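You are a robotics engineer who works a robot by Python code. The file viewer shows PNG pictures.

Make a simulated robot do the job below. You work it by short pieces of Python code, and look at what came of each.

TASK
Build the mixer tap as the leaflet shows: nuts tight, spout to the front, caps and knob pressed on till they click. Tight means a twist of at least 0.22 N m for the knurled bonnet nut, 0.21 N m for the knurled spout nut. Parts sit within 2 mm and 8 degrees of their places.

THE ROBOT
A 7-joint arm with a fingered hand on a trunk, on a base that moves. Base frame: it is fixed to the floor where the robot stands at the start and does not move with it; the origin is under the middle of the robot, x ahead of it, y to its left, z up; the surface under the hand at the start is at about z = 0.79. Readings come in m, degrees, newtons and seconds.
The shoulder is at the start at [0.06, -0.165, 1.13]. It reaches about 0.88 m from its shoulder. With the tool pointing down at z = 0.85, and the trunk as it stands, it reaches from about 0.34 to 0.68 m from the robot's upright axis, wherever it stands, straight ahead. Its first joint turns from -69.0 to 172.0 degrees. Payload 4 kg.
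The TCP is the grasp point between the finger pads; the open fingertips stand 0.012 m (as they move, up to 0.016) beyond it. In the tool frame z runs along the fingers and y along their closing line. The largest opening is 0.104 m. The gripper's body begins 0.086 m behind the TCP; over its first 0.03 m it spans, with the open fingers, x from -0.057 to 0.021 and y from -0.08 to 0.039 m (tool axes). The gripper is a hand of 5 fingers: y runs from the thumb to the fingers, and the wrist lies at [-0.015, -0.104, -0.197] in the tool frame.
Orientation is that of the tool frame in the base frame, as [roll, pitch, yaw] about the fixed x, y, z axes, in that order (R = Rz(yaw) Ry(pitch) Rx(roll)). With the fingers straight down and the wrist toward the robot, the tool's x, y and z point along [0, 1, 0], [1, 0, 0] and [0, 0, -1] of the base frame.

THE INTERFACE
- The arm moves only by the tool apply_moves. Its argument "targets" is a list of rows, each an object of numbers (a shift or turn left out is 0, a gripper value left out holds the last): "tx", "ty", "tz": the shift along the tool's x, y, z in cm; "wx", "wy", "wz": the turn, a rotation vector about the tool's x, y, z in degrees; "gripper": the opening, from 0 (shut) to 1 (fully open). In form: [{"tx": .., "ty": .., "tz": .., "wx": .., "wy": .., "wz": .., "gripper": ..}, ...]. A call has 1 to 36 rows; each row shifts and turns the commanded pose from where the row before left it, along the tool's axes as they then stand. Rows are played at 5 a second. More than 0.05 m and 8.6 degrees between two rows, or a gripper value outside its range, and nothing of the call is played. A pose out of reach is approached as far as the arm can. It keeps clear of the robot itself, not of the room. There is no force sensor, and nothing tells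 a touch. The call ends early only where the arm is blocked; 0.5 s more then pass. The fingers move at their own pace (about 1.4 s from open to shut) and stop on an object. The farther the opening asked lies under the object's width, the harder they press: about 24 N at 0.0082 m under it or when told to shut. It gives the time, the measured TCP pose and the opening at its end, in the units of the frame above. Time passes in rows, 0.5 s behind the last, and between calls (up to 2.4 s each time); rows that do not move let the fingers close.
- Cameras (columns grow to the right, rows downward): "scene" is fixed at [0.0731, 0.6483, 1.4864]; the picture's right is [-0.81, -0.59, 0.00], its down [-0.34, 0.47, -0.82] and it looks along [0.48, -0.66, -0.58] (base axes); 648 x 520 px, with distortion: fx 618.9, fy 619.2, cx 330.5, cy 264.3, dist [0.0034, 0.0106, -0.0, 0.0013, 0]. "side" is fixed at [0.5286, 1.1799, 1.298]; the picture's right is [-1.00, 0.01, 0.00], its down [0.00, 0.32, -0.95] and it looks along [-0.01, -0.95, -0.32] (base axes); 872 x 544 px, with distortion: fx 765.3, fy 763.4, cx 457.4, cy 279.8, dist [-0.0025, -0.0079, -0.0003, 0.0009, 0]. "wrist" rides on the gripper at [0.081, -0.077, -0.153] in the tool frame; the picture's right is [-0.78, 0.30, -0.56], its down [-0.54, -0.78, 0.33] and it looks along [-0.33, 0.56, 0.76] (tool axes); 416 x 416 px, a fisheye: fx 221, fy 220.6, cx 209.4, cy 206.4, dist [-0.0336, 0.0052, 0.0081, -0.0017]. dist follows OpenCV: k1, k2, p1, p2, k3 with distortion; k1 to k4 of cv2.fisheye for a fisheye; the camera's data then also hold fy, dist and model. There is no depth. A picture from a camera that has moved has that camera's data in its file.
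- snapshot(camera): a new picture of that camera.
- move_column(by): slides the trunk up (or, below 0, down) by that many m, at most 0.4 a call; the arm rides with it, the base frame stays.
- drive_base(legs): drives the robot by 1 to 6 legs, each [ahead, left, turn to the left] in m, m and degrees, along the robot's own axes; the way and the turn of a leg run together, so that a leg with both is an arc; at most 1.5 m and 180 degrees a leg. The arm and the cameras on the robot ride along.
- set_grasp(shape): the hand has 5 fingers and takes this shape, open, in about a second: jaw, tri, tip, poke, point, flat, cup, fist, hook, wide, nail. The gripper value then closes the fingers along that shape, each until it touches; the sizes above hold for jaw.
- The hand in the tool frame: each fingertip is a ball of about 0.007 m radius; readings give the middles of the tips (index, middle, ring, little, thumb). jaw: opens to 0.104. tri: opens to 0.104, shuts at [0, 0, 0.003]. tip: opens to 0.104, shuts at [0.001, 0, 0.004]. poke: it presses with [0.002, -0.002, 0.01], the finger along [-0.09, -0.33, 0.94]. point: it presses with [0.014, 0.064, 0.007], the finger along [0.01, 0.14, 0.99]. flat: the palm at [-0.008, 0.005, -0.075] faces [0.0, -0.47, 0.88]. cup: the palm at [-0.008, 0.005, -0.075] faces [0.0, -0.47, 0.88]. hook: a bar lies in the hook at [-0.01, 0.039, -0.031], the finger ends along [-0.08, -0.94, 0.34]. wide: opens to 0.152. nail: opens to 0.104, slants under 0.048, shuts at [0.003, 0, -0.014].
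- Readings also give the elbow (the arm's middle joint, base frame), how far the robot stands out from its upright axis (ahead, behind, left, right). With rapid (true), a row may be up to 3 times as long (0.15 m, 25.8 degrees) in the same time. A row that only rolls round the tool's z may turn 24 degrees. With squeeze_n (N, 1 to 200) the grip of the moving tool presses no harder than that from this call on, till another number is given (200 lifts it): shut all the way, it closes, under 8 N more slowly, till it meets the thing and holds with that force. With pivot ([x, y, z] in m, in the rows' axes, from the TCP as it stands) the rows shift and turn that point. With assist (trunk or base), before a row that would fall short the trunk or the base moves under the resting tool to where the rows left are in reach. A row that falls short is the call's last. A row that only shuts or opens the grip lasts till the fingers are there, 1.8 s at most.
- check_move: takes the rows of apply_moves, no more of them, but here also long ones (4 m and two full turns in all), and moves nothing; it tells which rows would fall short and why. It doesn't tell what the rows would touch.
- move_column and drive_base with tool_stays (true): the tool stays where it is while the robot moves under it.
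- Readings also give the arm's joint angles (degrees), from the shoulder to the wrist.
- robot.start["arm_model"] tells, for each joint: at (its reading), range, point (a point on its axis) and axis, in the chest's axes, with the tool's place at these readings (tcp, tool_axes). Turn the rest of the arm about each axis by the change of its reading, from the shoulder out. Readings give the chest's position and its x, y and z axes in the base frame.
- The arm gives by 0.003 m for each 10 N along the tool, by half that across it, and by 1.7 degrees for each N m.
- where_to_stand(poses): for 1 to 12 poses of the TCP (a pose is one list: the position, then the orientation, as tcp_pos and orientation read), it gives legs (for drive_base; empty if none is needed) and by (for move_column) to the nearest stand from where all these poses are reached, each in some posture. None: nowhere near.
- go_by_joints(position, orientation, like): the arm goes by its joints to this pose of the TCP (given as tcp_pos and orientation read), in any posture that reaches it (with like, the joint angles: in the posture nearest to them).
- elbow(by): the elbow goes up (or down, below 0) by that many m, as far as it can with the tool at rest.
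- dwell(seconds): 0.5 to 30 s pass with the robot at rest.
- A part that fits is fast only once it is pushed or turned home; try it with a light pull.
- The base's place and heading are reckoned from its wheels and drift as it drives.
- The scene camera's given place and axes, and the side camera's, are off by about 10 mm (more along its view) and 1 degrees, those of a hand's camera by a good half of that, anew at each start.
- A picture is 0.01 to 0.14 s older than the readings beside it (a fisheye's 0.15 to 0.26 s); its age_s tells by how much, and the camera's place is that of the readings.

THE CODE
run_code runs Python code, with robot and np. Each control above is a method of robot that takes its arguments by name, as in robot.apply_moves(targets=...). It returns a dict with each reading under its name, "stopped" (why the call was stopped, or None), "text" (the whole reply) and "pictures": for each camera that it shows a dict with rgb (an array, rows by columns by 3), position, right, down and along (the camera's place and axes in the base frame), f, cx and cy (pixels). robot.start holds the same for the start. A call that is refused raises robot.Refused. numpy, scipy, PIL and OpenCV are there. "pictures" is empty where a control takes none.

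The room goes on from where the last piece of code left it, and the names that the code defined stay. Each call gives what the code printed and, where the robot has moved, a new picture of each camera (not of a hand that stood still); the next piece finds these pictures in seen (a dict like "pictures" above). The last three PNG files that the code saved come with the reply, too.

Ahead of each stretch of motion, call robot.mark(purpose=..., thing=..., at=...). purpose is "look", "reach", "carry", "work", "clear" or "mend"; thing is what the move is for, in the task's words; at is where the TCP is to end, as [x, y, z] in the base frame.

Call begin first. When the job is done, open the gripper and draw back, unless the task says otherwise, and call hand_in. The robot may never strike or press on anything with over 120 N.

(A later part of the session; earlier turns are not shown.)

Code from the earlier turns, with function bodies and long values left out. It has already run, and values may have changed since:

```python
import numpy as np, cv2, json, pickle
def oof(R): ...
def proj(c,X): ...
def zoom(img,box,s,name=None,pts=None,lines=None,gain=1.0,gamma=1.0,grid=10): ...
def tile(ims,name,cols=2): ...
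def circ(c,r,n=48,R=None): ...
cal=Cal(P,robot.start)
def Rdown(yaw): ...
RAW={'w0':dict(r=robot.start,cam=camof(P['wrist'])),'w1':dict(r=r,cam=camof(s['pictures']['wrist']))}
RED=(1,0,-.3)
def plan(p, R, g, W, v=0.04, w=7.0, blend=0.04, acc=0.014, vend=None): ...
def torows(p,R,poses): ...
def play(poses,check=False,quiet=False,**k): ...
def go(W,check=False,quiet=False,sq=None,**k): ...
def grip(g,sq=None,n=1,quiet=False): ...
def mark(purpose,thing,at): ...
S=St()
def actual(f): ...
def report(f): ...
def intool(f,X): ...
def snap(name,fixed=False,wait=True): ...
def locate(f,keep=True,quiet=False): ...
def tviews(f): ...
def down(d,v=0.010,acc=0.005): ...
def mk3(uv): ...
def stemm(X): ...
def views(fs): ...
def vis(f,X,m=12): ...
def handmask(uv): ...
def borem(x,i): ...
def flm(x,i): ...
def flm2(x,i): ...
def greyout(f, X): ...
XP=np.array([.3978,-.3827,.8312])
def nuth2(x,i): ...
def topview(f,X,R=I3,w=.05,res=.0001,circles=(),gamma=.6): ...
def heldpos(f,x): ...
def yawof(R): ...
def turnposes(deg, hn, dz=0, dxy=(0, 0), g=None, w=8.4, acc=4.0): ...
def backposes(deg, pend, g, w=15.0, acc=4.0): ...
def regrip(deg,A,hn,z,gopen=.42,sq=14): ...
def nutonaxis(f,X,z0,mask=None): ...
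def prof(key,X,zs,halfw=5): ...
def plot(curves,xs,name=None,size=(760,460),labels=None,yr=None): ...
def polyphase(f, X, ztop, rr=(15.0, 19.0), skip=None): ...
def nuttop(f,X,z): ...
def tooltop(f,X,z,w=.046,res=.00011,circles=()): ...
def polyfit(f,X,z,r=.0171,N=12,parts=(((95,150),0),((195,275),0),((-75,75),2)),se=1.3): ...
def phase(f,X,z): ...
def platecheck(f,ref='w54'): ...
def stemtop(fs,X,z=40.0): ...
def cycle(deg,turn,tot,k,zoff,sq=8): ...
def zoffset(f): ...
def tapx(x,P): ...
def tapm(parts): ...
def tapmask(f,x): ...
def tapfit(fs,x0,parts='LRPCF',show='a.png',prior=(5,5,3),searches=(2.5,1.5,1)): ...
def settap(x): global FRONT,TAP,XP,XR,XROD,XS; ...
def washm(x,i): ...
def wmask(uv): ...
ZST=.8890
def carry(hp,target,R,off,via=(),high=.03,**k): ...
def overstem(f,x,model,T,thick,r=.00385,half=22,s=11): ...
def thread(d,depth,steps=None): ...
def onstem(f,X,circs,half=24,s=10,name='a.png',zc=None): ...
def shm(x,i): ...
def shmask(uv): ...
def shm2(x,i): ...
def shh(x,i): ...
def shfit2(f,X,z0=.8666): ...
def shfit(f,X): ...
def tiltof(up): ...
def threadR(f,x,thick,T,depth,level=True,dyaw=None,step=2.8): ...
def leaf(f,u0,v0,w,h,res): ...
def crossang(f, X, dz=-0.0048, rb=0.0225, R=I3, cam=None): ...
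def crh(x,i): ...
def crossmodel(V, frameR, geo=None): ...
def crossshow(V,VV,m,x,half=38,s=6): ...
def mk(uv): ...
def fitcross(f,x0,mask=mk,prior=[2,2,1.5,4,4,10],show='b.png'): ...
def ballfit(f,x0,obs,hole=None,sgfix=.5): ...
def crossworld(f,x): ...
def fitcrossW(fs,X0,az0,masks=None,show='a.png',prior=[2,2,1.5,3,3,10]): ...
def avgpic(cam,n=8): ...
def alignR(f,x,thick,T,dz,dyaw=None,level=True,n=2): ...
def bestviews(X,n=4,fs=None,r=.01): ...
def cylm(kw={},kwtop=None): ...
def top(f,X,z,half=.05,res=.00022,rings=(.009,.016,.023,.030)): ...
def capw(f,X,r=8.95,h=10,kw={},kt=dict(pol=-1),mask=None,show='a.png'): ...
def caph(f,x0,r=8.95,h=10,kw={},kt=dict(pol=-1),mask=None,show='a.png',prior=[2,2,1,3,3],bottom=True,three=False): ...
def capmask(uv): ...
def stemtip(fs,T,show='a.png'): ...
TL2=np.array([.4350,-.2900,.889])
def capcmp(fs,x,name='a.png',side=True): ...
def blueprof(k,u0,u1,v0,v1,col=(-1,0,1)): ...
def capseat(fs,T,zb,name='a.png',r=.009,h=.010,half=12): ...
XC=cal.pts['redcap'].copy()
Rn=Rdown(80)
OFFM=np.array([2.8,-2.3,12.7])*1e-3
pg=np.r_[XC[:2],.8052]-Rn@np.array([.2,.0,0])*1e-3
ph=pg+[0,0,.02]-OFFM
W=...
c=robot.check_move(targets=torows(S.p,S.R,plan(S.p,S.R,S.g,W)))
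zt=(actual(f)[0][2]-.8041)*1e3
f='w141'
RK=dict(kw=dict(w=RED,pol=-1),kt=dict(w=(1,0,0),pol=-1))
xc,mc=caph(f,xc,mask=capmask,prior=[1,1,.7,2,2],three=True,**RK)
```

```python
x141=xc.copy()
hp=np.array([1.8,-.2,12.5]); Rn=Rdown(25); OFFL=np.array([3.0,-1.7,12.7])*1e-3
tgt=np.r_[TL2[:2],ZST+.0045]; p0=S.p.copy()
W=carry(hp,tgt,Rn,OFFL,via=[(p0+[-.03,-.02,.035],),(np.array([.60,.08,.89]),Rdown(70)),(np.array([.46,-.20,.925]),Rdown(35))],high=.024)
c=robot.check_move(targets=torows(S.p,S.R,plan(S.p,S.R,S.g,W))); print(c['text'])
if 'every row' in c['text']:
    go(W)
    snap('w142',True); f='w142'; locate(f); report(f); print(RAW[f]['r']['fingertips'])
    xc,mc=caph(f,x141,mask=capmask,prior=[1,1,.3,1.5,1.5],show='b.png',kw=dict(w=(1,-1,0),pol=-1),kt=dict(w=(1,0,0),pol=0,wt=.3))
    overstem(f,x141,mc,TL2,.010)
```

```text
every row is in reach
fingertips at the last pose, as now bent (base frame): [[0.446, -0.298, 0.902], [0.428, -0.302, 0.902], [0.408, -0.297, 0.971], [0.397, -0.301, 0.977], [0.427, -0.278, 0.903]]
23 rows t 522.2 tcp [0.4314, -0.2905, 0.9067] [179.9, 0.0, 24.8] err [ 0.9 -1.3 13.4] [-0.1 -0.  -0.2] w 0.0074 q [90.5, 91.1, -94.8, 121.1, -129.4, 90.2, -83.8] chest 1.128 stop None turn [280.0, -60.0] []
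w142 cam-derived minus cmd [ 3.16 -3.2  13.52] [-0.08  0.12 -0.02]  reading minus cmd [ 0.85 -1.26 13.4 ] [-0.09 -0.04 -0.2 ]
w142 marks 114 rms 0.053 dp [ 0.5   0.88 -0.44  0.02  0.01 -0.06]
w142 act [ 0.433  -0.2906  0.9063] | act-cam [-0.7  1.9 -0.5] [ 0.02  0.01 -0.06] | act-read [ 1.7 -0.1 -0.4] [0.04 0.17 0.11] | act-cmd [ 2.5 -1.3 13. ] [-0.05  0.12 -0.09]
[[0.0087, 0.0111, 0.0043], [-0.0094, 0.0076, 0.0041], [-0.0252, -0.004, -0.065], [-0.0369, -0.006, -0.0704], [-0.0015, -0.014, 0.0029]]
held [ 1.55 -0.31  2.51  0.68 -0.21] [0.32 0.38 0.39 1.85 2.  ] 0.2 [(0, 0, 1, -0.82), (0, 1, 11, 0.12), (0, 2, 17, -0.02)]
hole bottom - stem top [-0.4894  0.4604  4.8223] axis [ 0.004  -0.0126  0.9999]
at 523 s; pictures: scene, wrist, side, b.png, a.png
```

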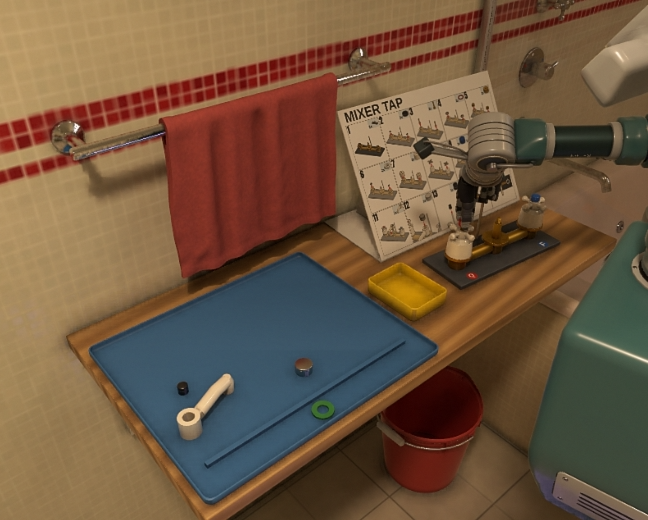

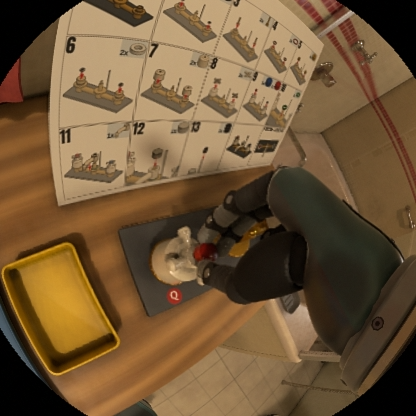

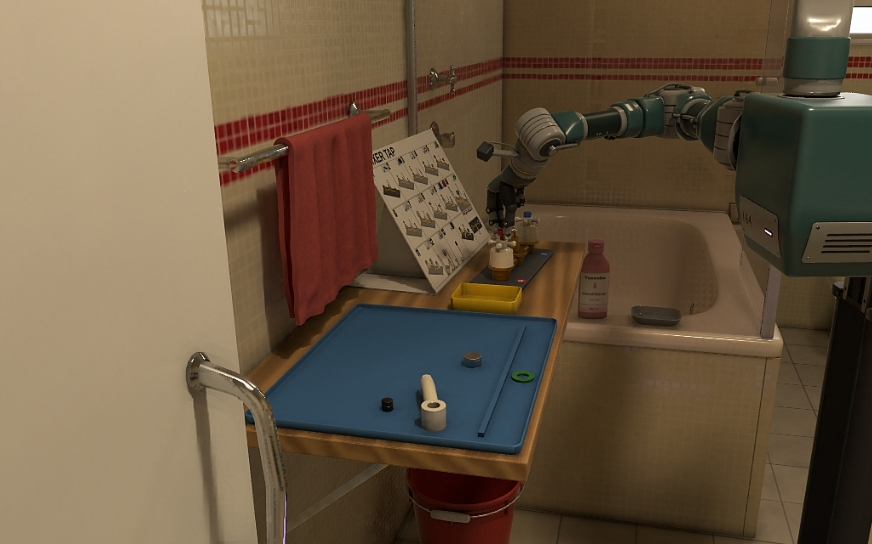

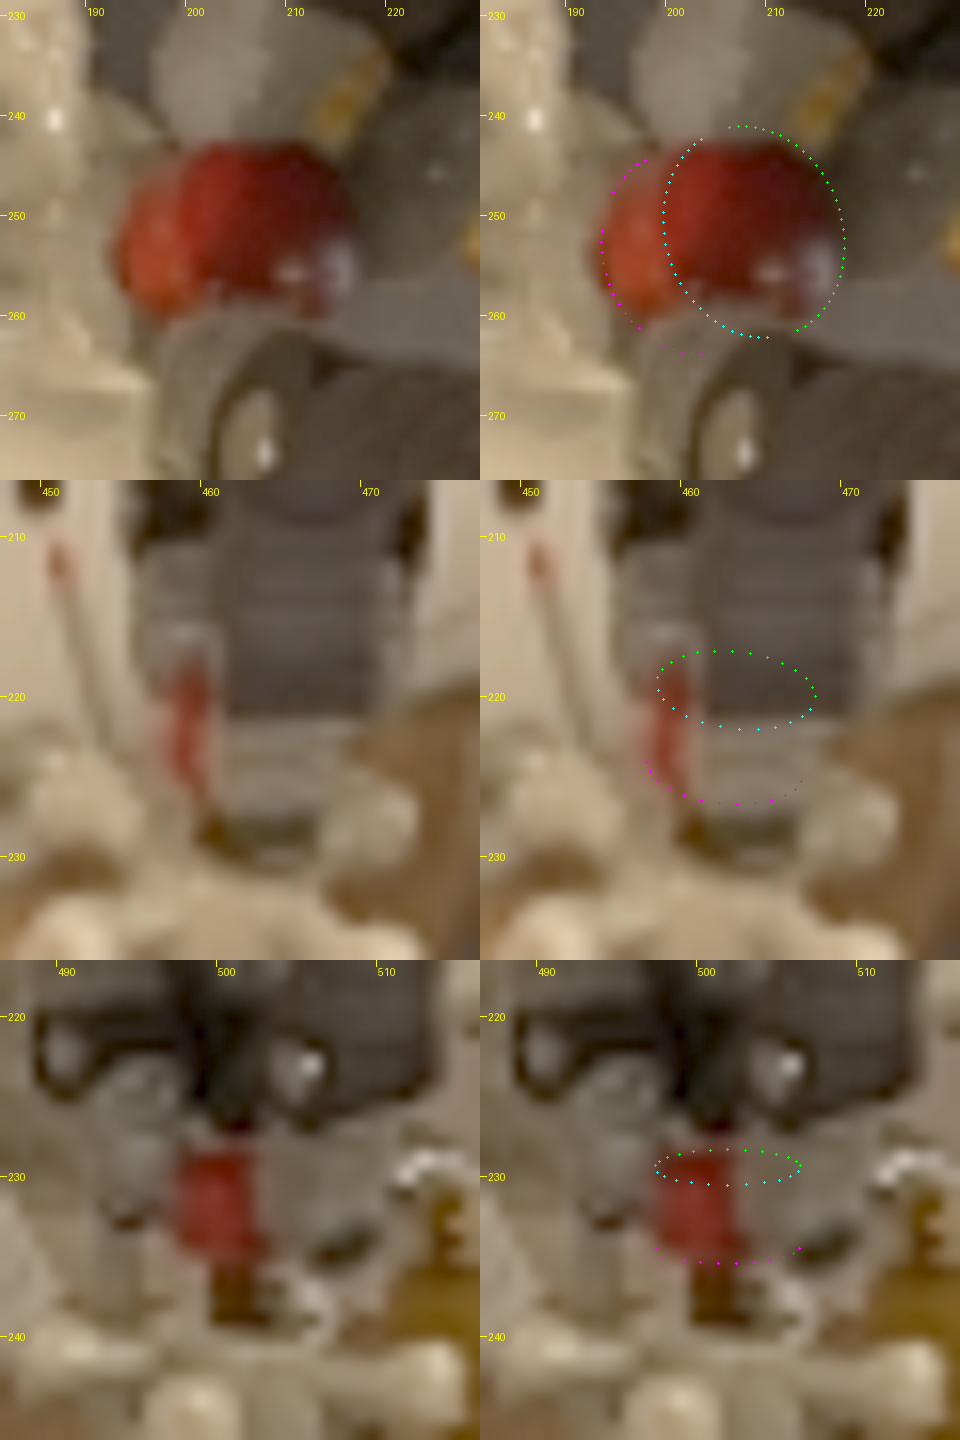

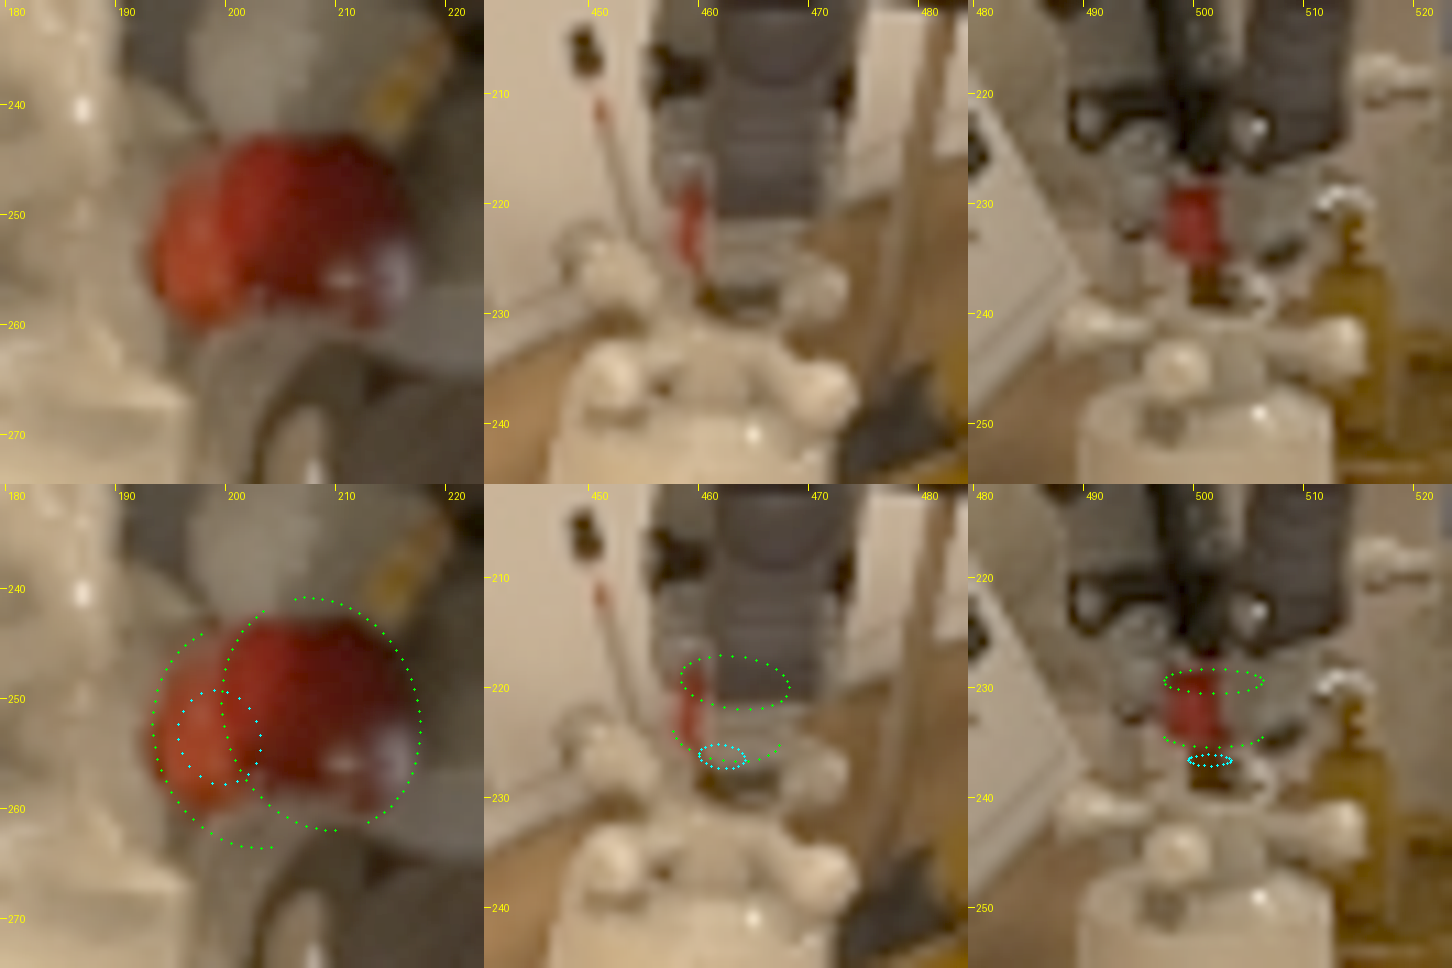

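```python
mark('work','red cap',[.4333,-.291,.898])
thread([.15,-.35],7.8)
snap('w143',True); f='w143'; locate(f); report(f); print(RAW[f]['r']['fingertips'])
xh=[1.7,-.25,2.5,.7,0]
capcmp(['w142','w143'],xh)
```

```text
4 rows t 523.9 tcp [0.4323, -0.2915, 0.8976] [179.9, 0.1, 24.8] err [ 1.7 -1.9 12.1] [-0.1  0.  -0.2] w 0.0064 q [89.5, 91.1, -95.5, 120.9, -130.2, 89.1, -83.1] chest 1.128 stop None turn [280.0, -60.0] []
w143 cam-derived minus cmd [ 2.85 -2.56 12.46] [-0.01  0.06 -0.03]  reading minus cmd [ 2.   -2.31 12.2 ] [-0.13  0.05 -0.2 ]
w143 marks 112 rms 0.053 dp [-0.01  0.38  0.23 -0.04  0.09 -0.08]
w143 act [ 0.433  -0.2917  0.8981] | act-cam [-0.4  0.5  0.1] [-0.04  0.09 -0.08] | act-read [0.4 0.2 0.4] [0.09 0.1  0.08] | act-cmd [ 2.4 -2.1 12.6] [-0.05  0.15 -0.12]
[[0.0087, 0.0111, 0.0043], [-0.0094, 0.0076, 0.0041], [-0.0252, -0.004, -0.065], [-0.0369, -0.006, -0.0704], [0.0003, -0.0139, 0.003]]
at 524 s; pictures: scene, wrist, side, a.png
```

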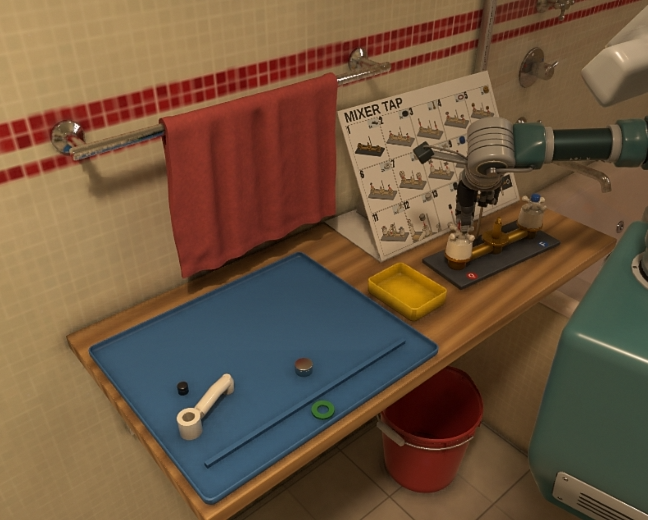

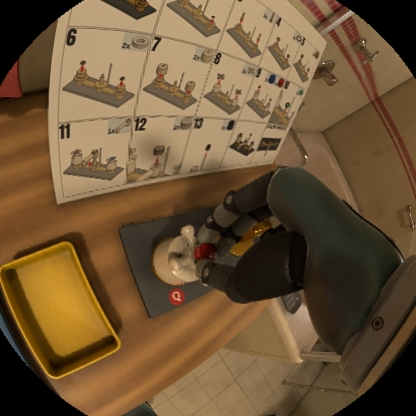

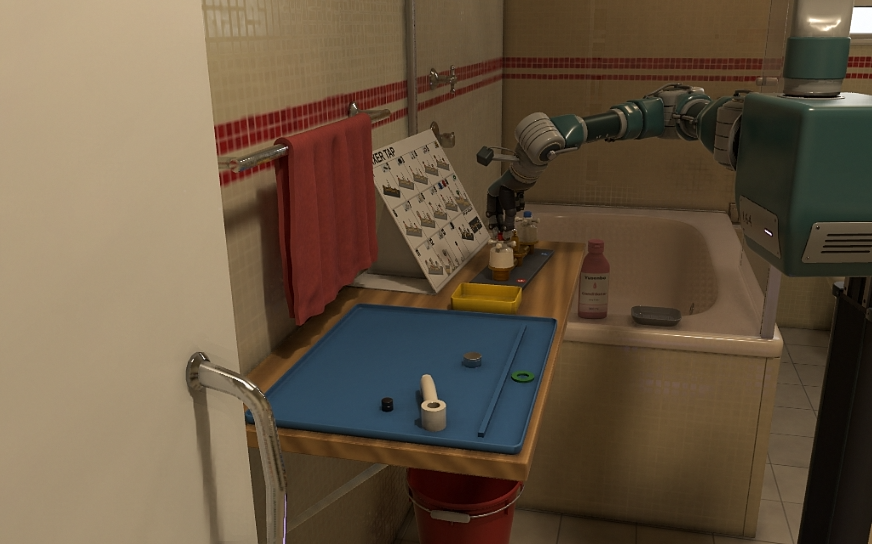

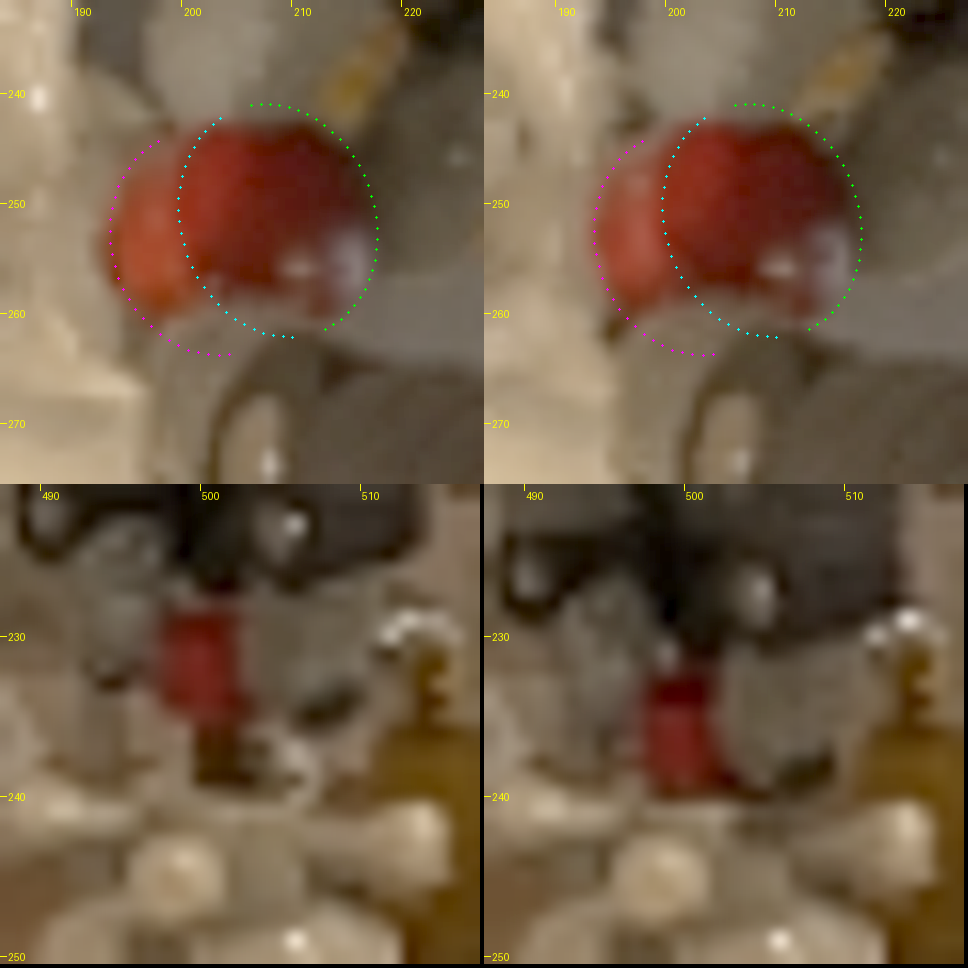

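```python
mark('work','red cap',[.4333,-.291,.896])
p=S.p.copy()
r=play([(p+np.array(d)*1e-3,S.R,0) for d in [(0,.1,-.5),(-.1,.2,-2),(-.2,.2,-3.7),(-.3,.2,-5.4),(-.3,.2,-7.0)]],squeeze_n=16)
snap('w144',True); f='w144'; locate(f); report(f); print(RAW[f]['r']['fingertips'])
capcmp(['w142','w143','w144'],xh)
def redc(k):
    q=blueprof('side'+k,499,501,224,244,(1,-1,0)); w=np.clip(q-np.median(q[[0,1,-1,-2]])-.03,0,None); print(k,round(actual(k)[0][2],4),'centroid',round((w*np.arange(224,244)).sum()/w.sum(),2),q.round(2))
for k in ('w142','w143','w144'): redc(k)
```

```text
5 rows t 525.5 tcp [0.4335, -0.2912, 0.8949] [179.7, 0.0, 24.9] err [ 3.2 -1.8 16.4] [-0.3 -0.1 -0.1] w 0.0062 q [89.1, 90.9, -95.6, 120.7, -130.6, 88.6, -82.6] chest 1.1281 stop None turn [280.0, -60.0] []
w144 cam-derived minus cmd [ 3.6  -2.48 17.19] [-0.19 -0.07  0.03]  reading minus cmd [ 3.5  -1.81 16.3 ] [-0.27 -0.13 -0.1 ]
w144 marks 113 rms 0.051 dp [-0.35  0.43  0.28  0.01 -0.03 -0.15]
w144 act [ 0.4335 -0.2911  0.8955] | act-cam [-0.4  0.8 -0.2] [ 0.01 -0.03 -0.15] | act-read [-0.3  0.1  0.7] [ 0.1   0.02 -0.03] | act-cmd [ 3.2 -1.7 17. ] [-0.18 -0.1  -0.13]
[[0.0087, 0.0111, 0.0043], [-0.0074, 0.0066, 0.0033], [-0.0252, -0.004, -0.065], [-0.0369, -0.006, -0.0704], [0.0, -0.0141, 0.0023]]
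w142 0.9063 centroid 232.25 [0.05 0.06 0.07 0.09 0.13 0.42 0.5  0.43 0.45 0.45 0.44 0.28 0.21 0.17 0.13 0.13 0.07 0.07 0.08 0.06]
w143 0.8981 centroid 235.85 [0.07 0.08 0.05 0.05 0.03 0.07 0.09 0.11 0.18 0.48 0.6  0.4  0.46 0.47 0.43 0.36 0.25 0.07 0.07 0.06]
w144 0.8955 centroid 236.1 [0.07 0.06 0.04 0.05 0.09 0.06 0.09 0.14 0.18 0.24 0.5  0.56 0.46 0.48 0.47 0.45 0.18 0.08 0.08 0.06]
at 526 s; pictures: scene, wrist, side, a.png
```

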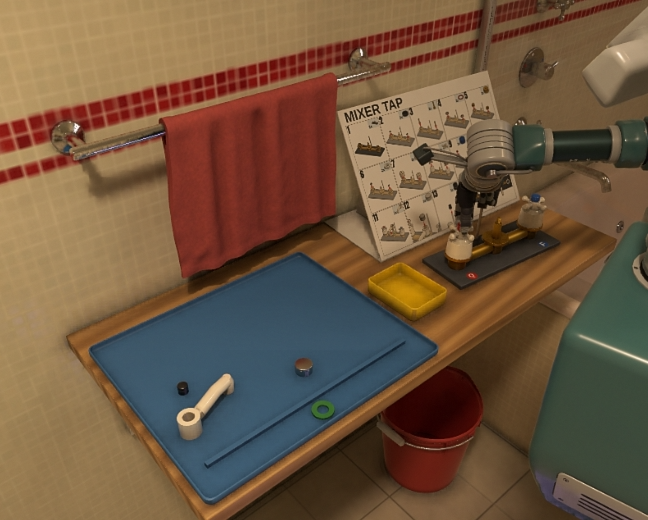

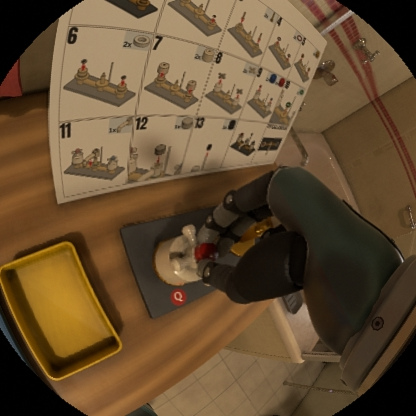

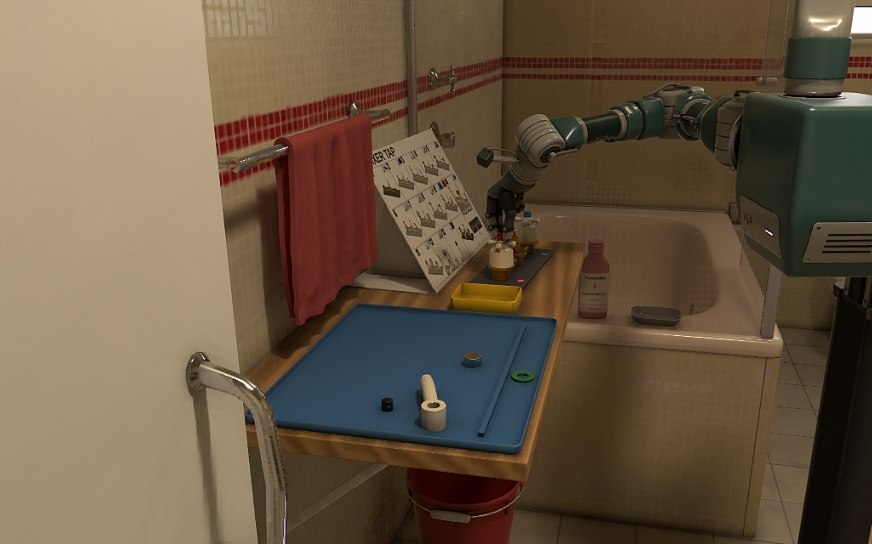

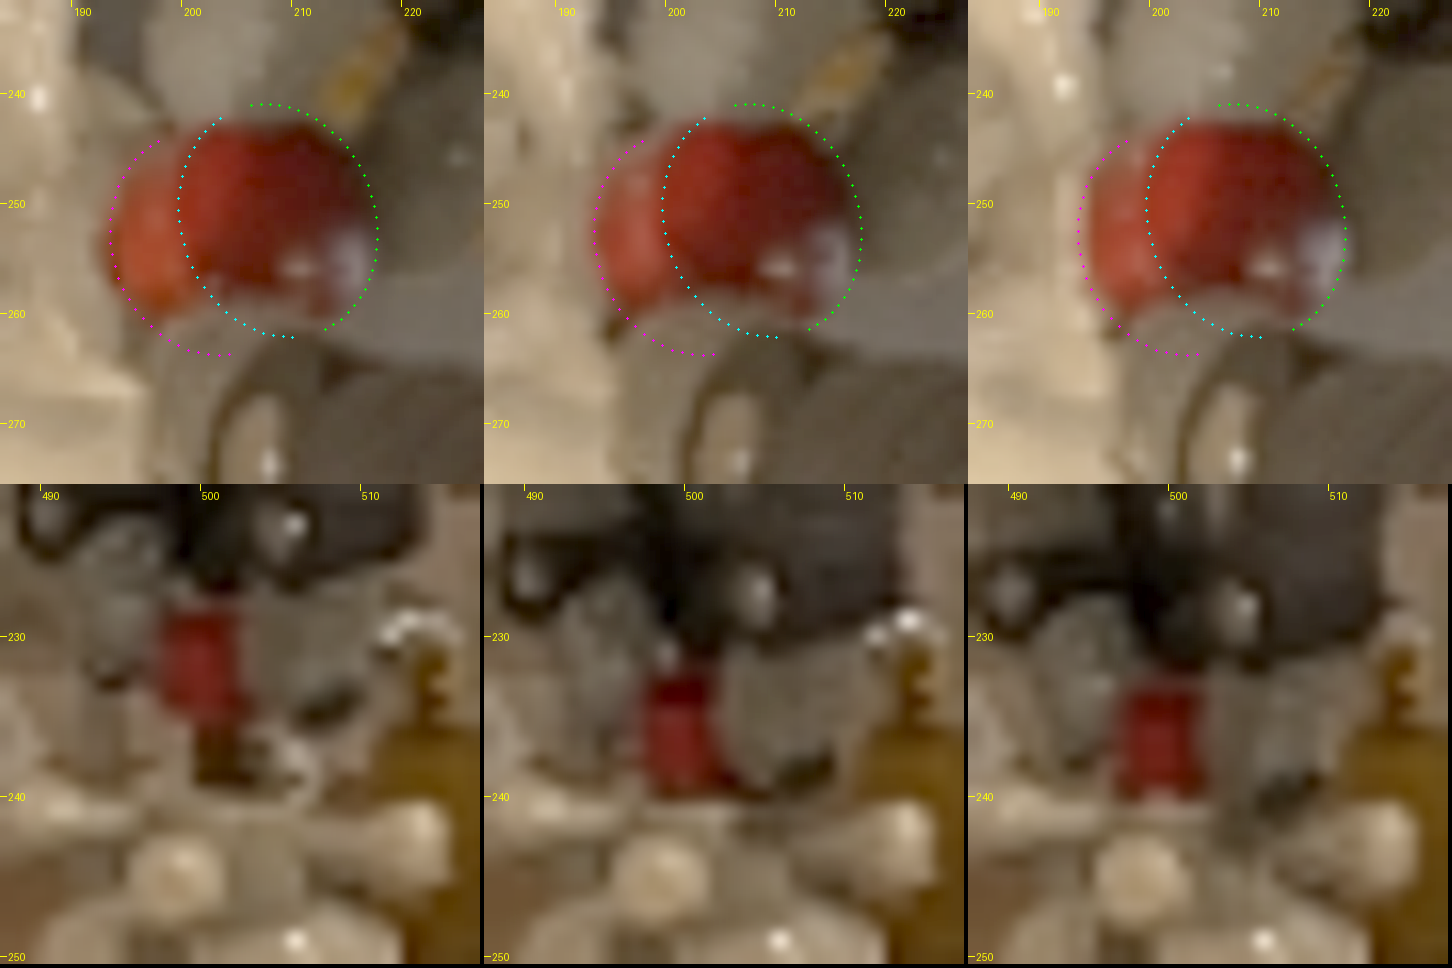

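```python
mark('work','red cap',[.4333,-.291,.9])
p=S.p.copy()
r=play([(p+np.array(d)*1e-3,S.R,0) for d in [(0,0,2.2),(.1,0,4.4),(.2,0,6.2),(.3,0,7.8),(.3,0,9.2),(.3,0,10.2)]],squeeze_n=5)
snap('w145',True); f='w145'; locate(f); report(f); print(RAW[f]['r']['fingertips'])
capcmp(['w143','w144','w145'],xh); redc(f)
```

```text
6 rows t 527.4 tcp [0.4325, -0.2913, 0.8993] [-180.0, 0.2, 24.9] err [ 1.9 -1.9 10.6] [-0.1  0.2 -0.1] w 0.0061 q [89.4, 91.1, -94.9, 120.9, -129.9, 89.4, -83.3] chest 1.1286 stop None turn [280.0, -60.0] []
w145 cam-derived minus cmd [ 2.42 -2.48 10.85] [-0.11  0.2  -0.11]  reading minus cmd [ 1.9  -1.91 10.8 ] [-0.04  0.09 -0.1 ]
w145 marks 112 rms 0.043 dp [0.49 0.56 0.4  0.09 0.01 0.03]
w145 act [ 0.4332 -0.291   0.8999] | act-cam [0.2 0.8 0.4] [0.09 0.01 0.03] | act-read [0.7 0.3 0.4] [0.02 0.12 0.01] | act-cmd [ 2.6 -1.6 11.2] [-0.02  0.21 -0.09]
[[0.0073, 0.0122, 0.0036], [-0.0097, 0.0082, 0.0036], [-0.0247, -0.0047, -0.0641], [-0.0373, -0.0056, -0.0706], [-0.0001, -0.0153, 0.0043]]
w145 0.8999 centroid 235.66 [0.05 0.04 0.04 0.04 0.05 0.09 0.08 0.1  0.26 0.52 0.56 0.45 0.5  0.46 0.41 0.39 0.2  0.06 0.07 0.07]
at 528 s; pictures: scene, wrist, side, a.png
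```

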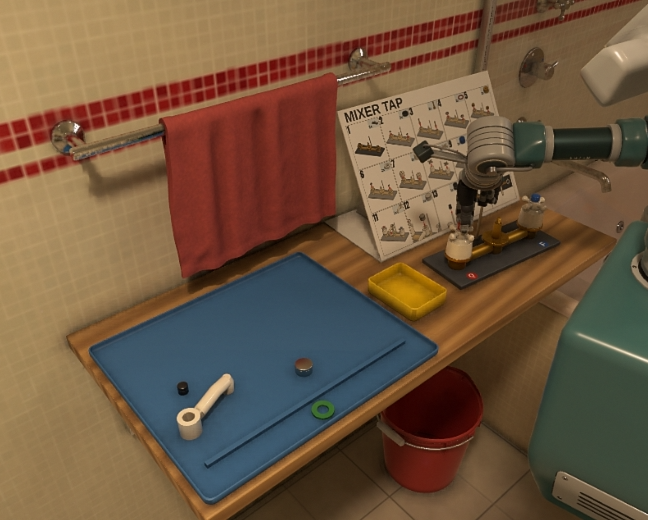

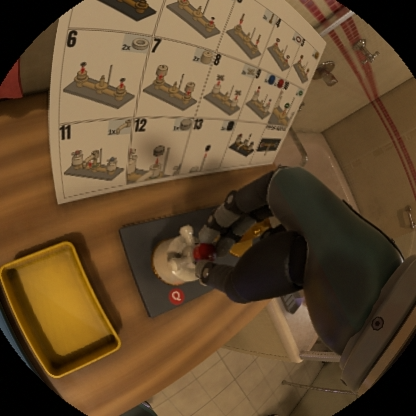

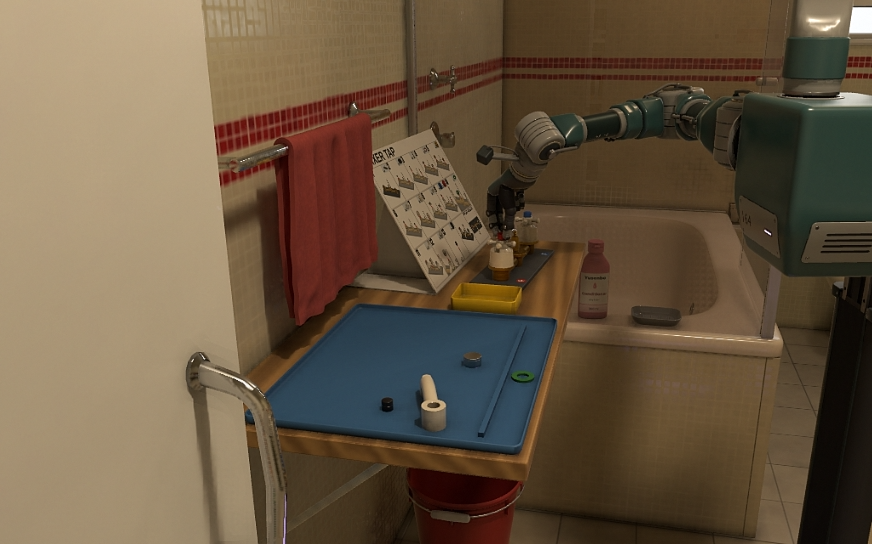

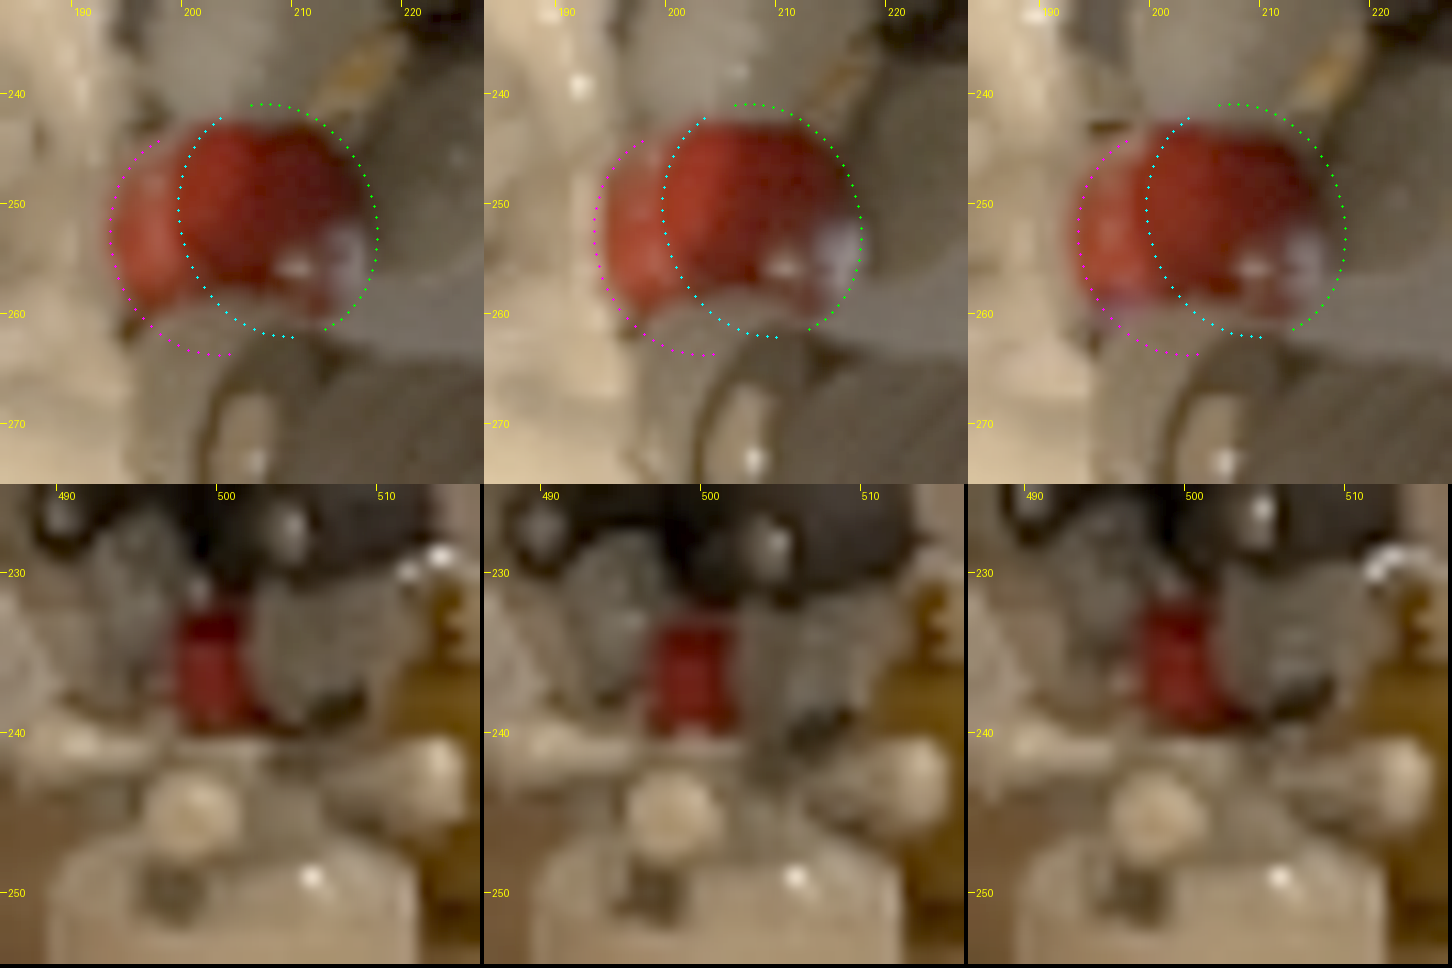

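```python
mark('clear','red cap',[.433,-.288,.93])
p=S.p.copy()
play([(p+[0,0,-.0008],S.R,.14),(p+[0,0,-.0008],S.R,.27),(p+[0,0,.006],S.R,.3),(p+[0,.001,.017],S.R,.3),(p+[0,.003,.027],S.R,.3)],squeeze_n=8)
snap('w146',True); f='w146'; locate(f); report(f)
xw=fitcrossW([f,'scene'+f,'side'+f],np.r_[TL2[:2],.8836],71,prior=[1,1,.5,1,1,10])
capseat([f,'scene'+f,'side'+f],TL2,.8845,'b.png')
```

```text
5 rows t 530.6 tcp [0.4321, -0.2864, 0.9276] [179.9, 0.1, 24.9] err [ 1.5 -0.  11.9] [-0.1  0.  -0.1] w 0.0302 q [91.4, 91.1, -91.6, 121.8, -127.3, 93.4, -85.4] chest 1.1287 stop None turn [280.0, -60.0] []
w146 cam-derived minus cmd [ 2.09 -2.23 11.71] [ 0.02  0.08 -0.09]  reading minus cmd [ 0.1  -1.91 13.6 ] [-0.13  0.05 -0.2 ]
w146 marks 115 rms 0.045 dp [ 0.07  0.82  0.13 -0.06  0.06  0.01]
w146 act [ 0.4318 -0.2876  0.9285] | act-cam [-0.9  1.   1.1] [-0.06  0.06  0.01] | act-read [ 1.1  0.7 -0.8] [0.1  0.1  0.11] | act-cmd [ 1.2 -1.2 12.8] [-0.03  0.14 -0.09]
cross [ 435.08 -289.49  883.83   -0.3    -0.04   72.2 ] [0.12 0.21 0.25 0.62 0.63 0.32] 0.45
at 531 s; pictures: scene, wrist, side, a.png, b.png
```

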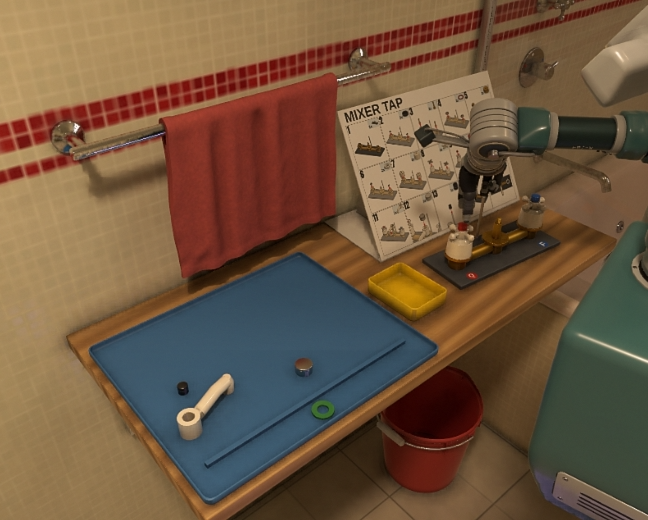

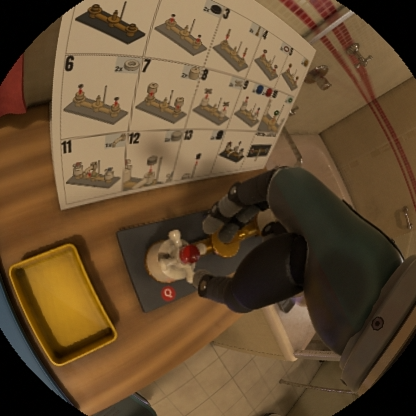

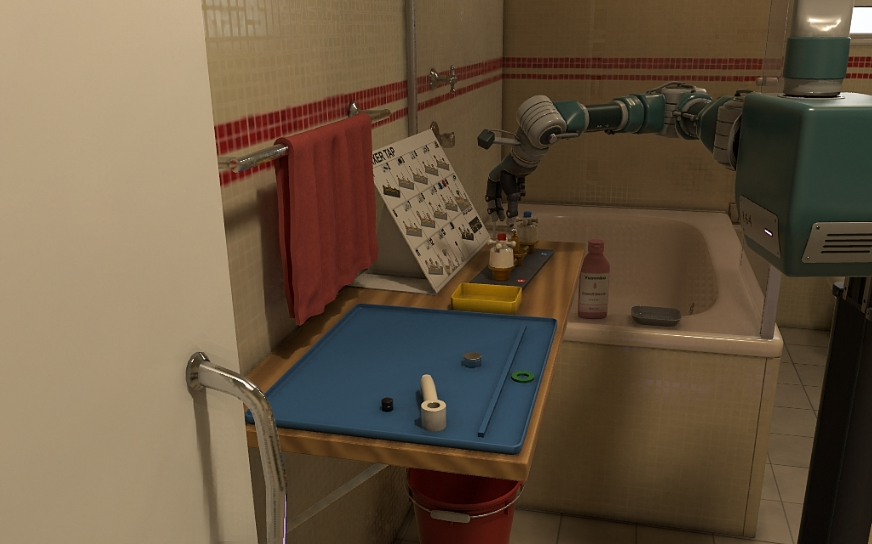

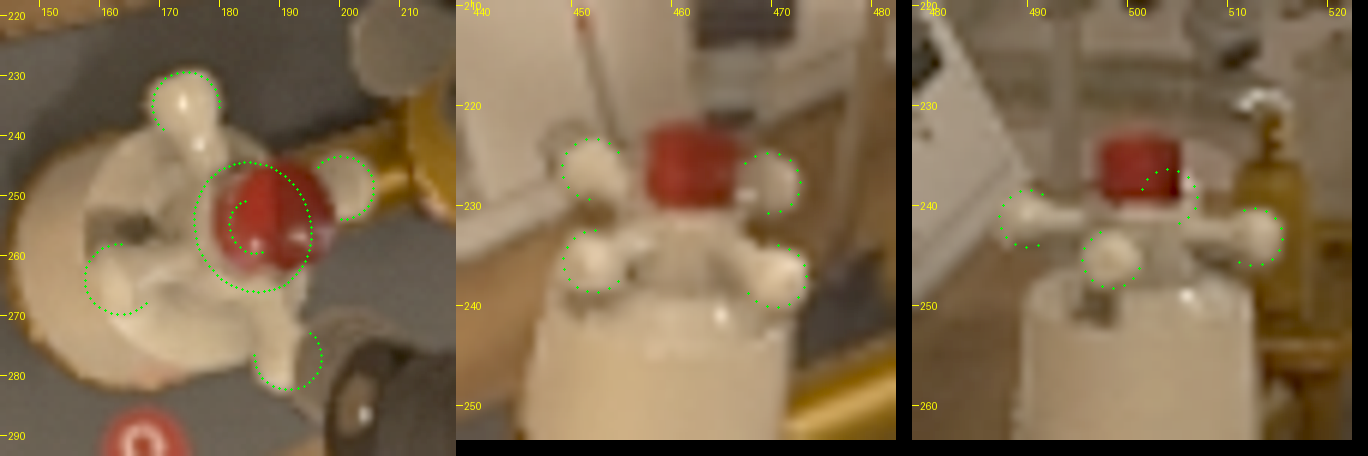

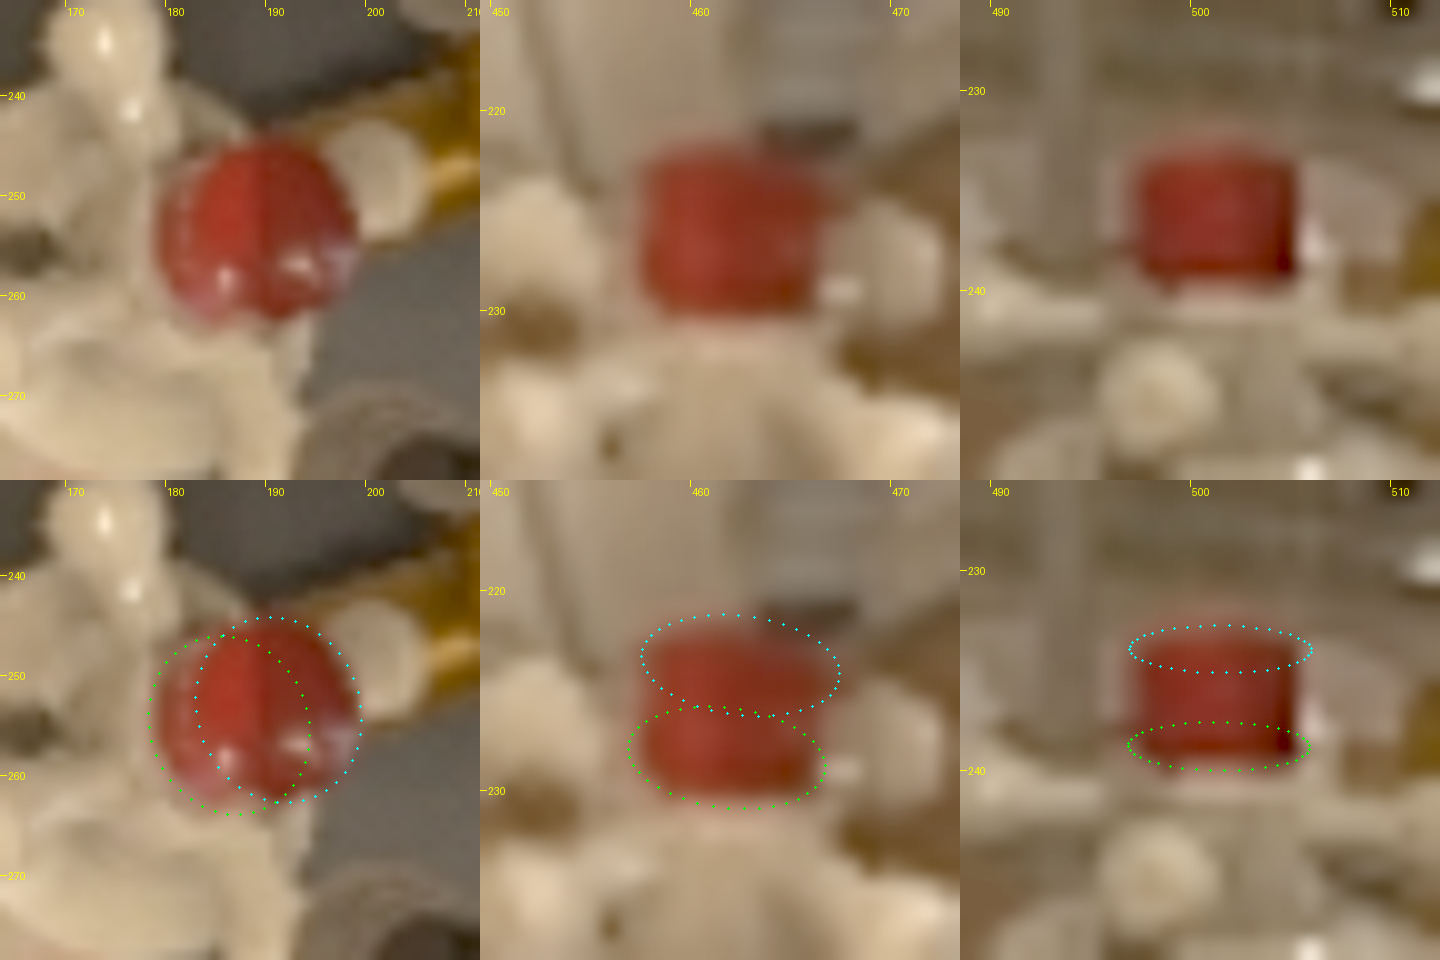

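```python
ims=[]
P=XP.copy()
for k in ['sceneA137','sideA137','w138','w128','w121','w95']:
    im,c=views([k])[0]; u=np.round(proj(c,P+[0,0,.022])); h=18 if c['model']!='fisheye' else 30; s=int(520/2/h)
    L=[np.concatenate([proj(c,circ(P+[0,0,z],r,24)) for z,r in ((0,.0075),(.028,.0075),(.033,.0075))]),np.concatenate([proj(c,circ(P+[0,0,z],r,16)) for z,r in ((.045,.004),)])]
    box=(u[0]-h,u[1]-h,u[0]+h,u[1]+h); ims.append(zoom(im,box,s,gamma=.6,lines=L))
tile(ims,'a.png',3)
ims=[]
for k in ['w104','w105','w97','w98']:
    V=tviews(k); print(k,RAW[k]['r']['shape'],RAW[k]['r']['fingertips'],oof(RAW[k]['cmd'][1]).round(0),actual(k)[0])
    for j in (1,2):
        u=np.round(proj(V[j][1],[0,0,-.03])); h=30
        L=[proj(V[j][1],np.array([[.0026,-.001,z*1e-3] for z in range(-50,1,5)]))]
        ims.append(zoom(V[j][0],(u[0]-h,u[1]-h,u[0]+h,u[1]+h),7,gamma=.55,lines=L))
tile(ims,'b.png',4)
tile([top(k,cal.pts['green'],.7945,half=.06,res=.00026,rings=(.017,.022,.03,.036)) for k in [b for a,b in bestviews(cal.pts['green'],2,r=.03)]+['sceneA137']],'c.png',3)
```

```text
w104 nail [[0.0036, 0.0118, -0.0129], [-0.0092, -0.003, -0.0573], [-0.0254, -0.0048, -0.0639], [-0.036, -0.006, -0.0695], [0.0015, -0.0154, -0.0148]] [180.   0.  28.] [ 0.3635 -0.4802  0.8783]
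w105 nail [[0.0016, 0.022, -0.0137], [-0.0089, -0.0038, -0.0466], [-0.0253, -0.0077, -0.0551], [-0.0355, -0.0082, -0.0623], [0.0013, -0.0226, -0.015]] [180.   0.  28.] [ 0.3639 -0.4812  0.8533]
w97 nail [[0.0025, 0.0131, -0.0139], [-0.0085, -0.0028, -0.0571], [-0.0252, -0.0057, -0.0636], [-0.0361, -0.0057, -0.0686], [0.0029, -0.016, -0.0142]] [180.   0.  28.] [ 0.4457 -0.0169  0.8209]
w98 nail [[0.0025, 0.0131, -0.0139], [-0.0085, -0.0028, -0.0571], [-0.0252, -0.0057, -0.0636], [-0.0361, -0.0057, -0.0686], [0.0017, -0.016, -0.0143]] [180.  -2.  28.] [ 0.4357 -0.2933  0.8892]
at 531 s; pictures: a.png, b.png, c.png
```

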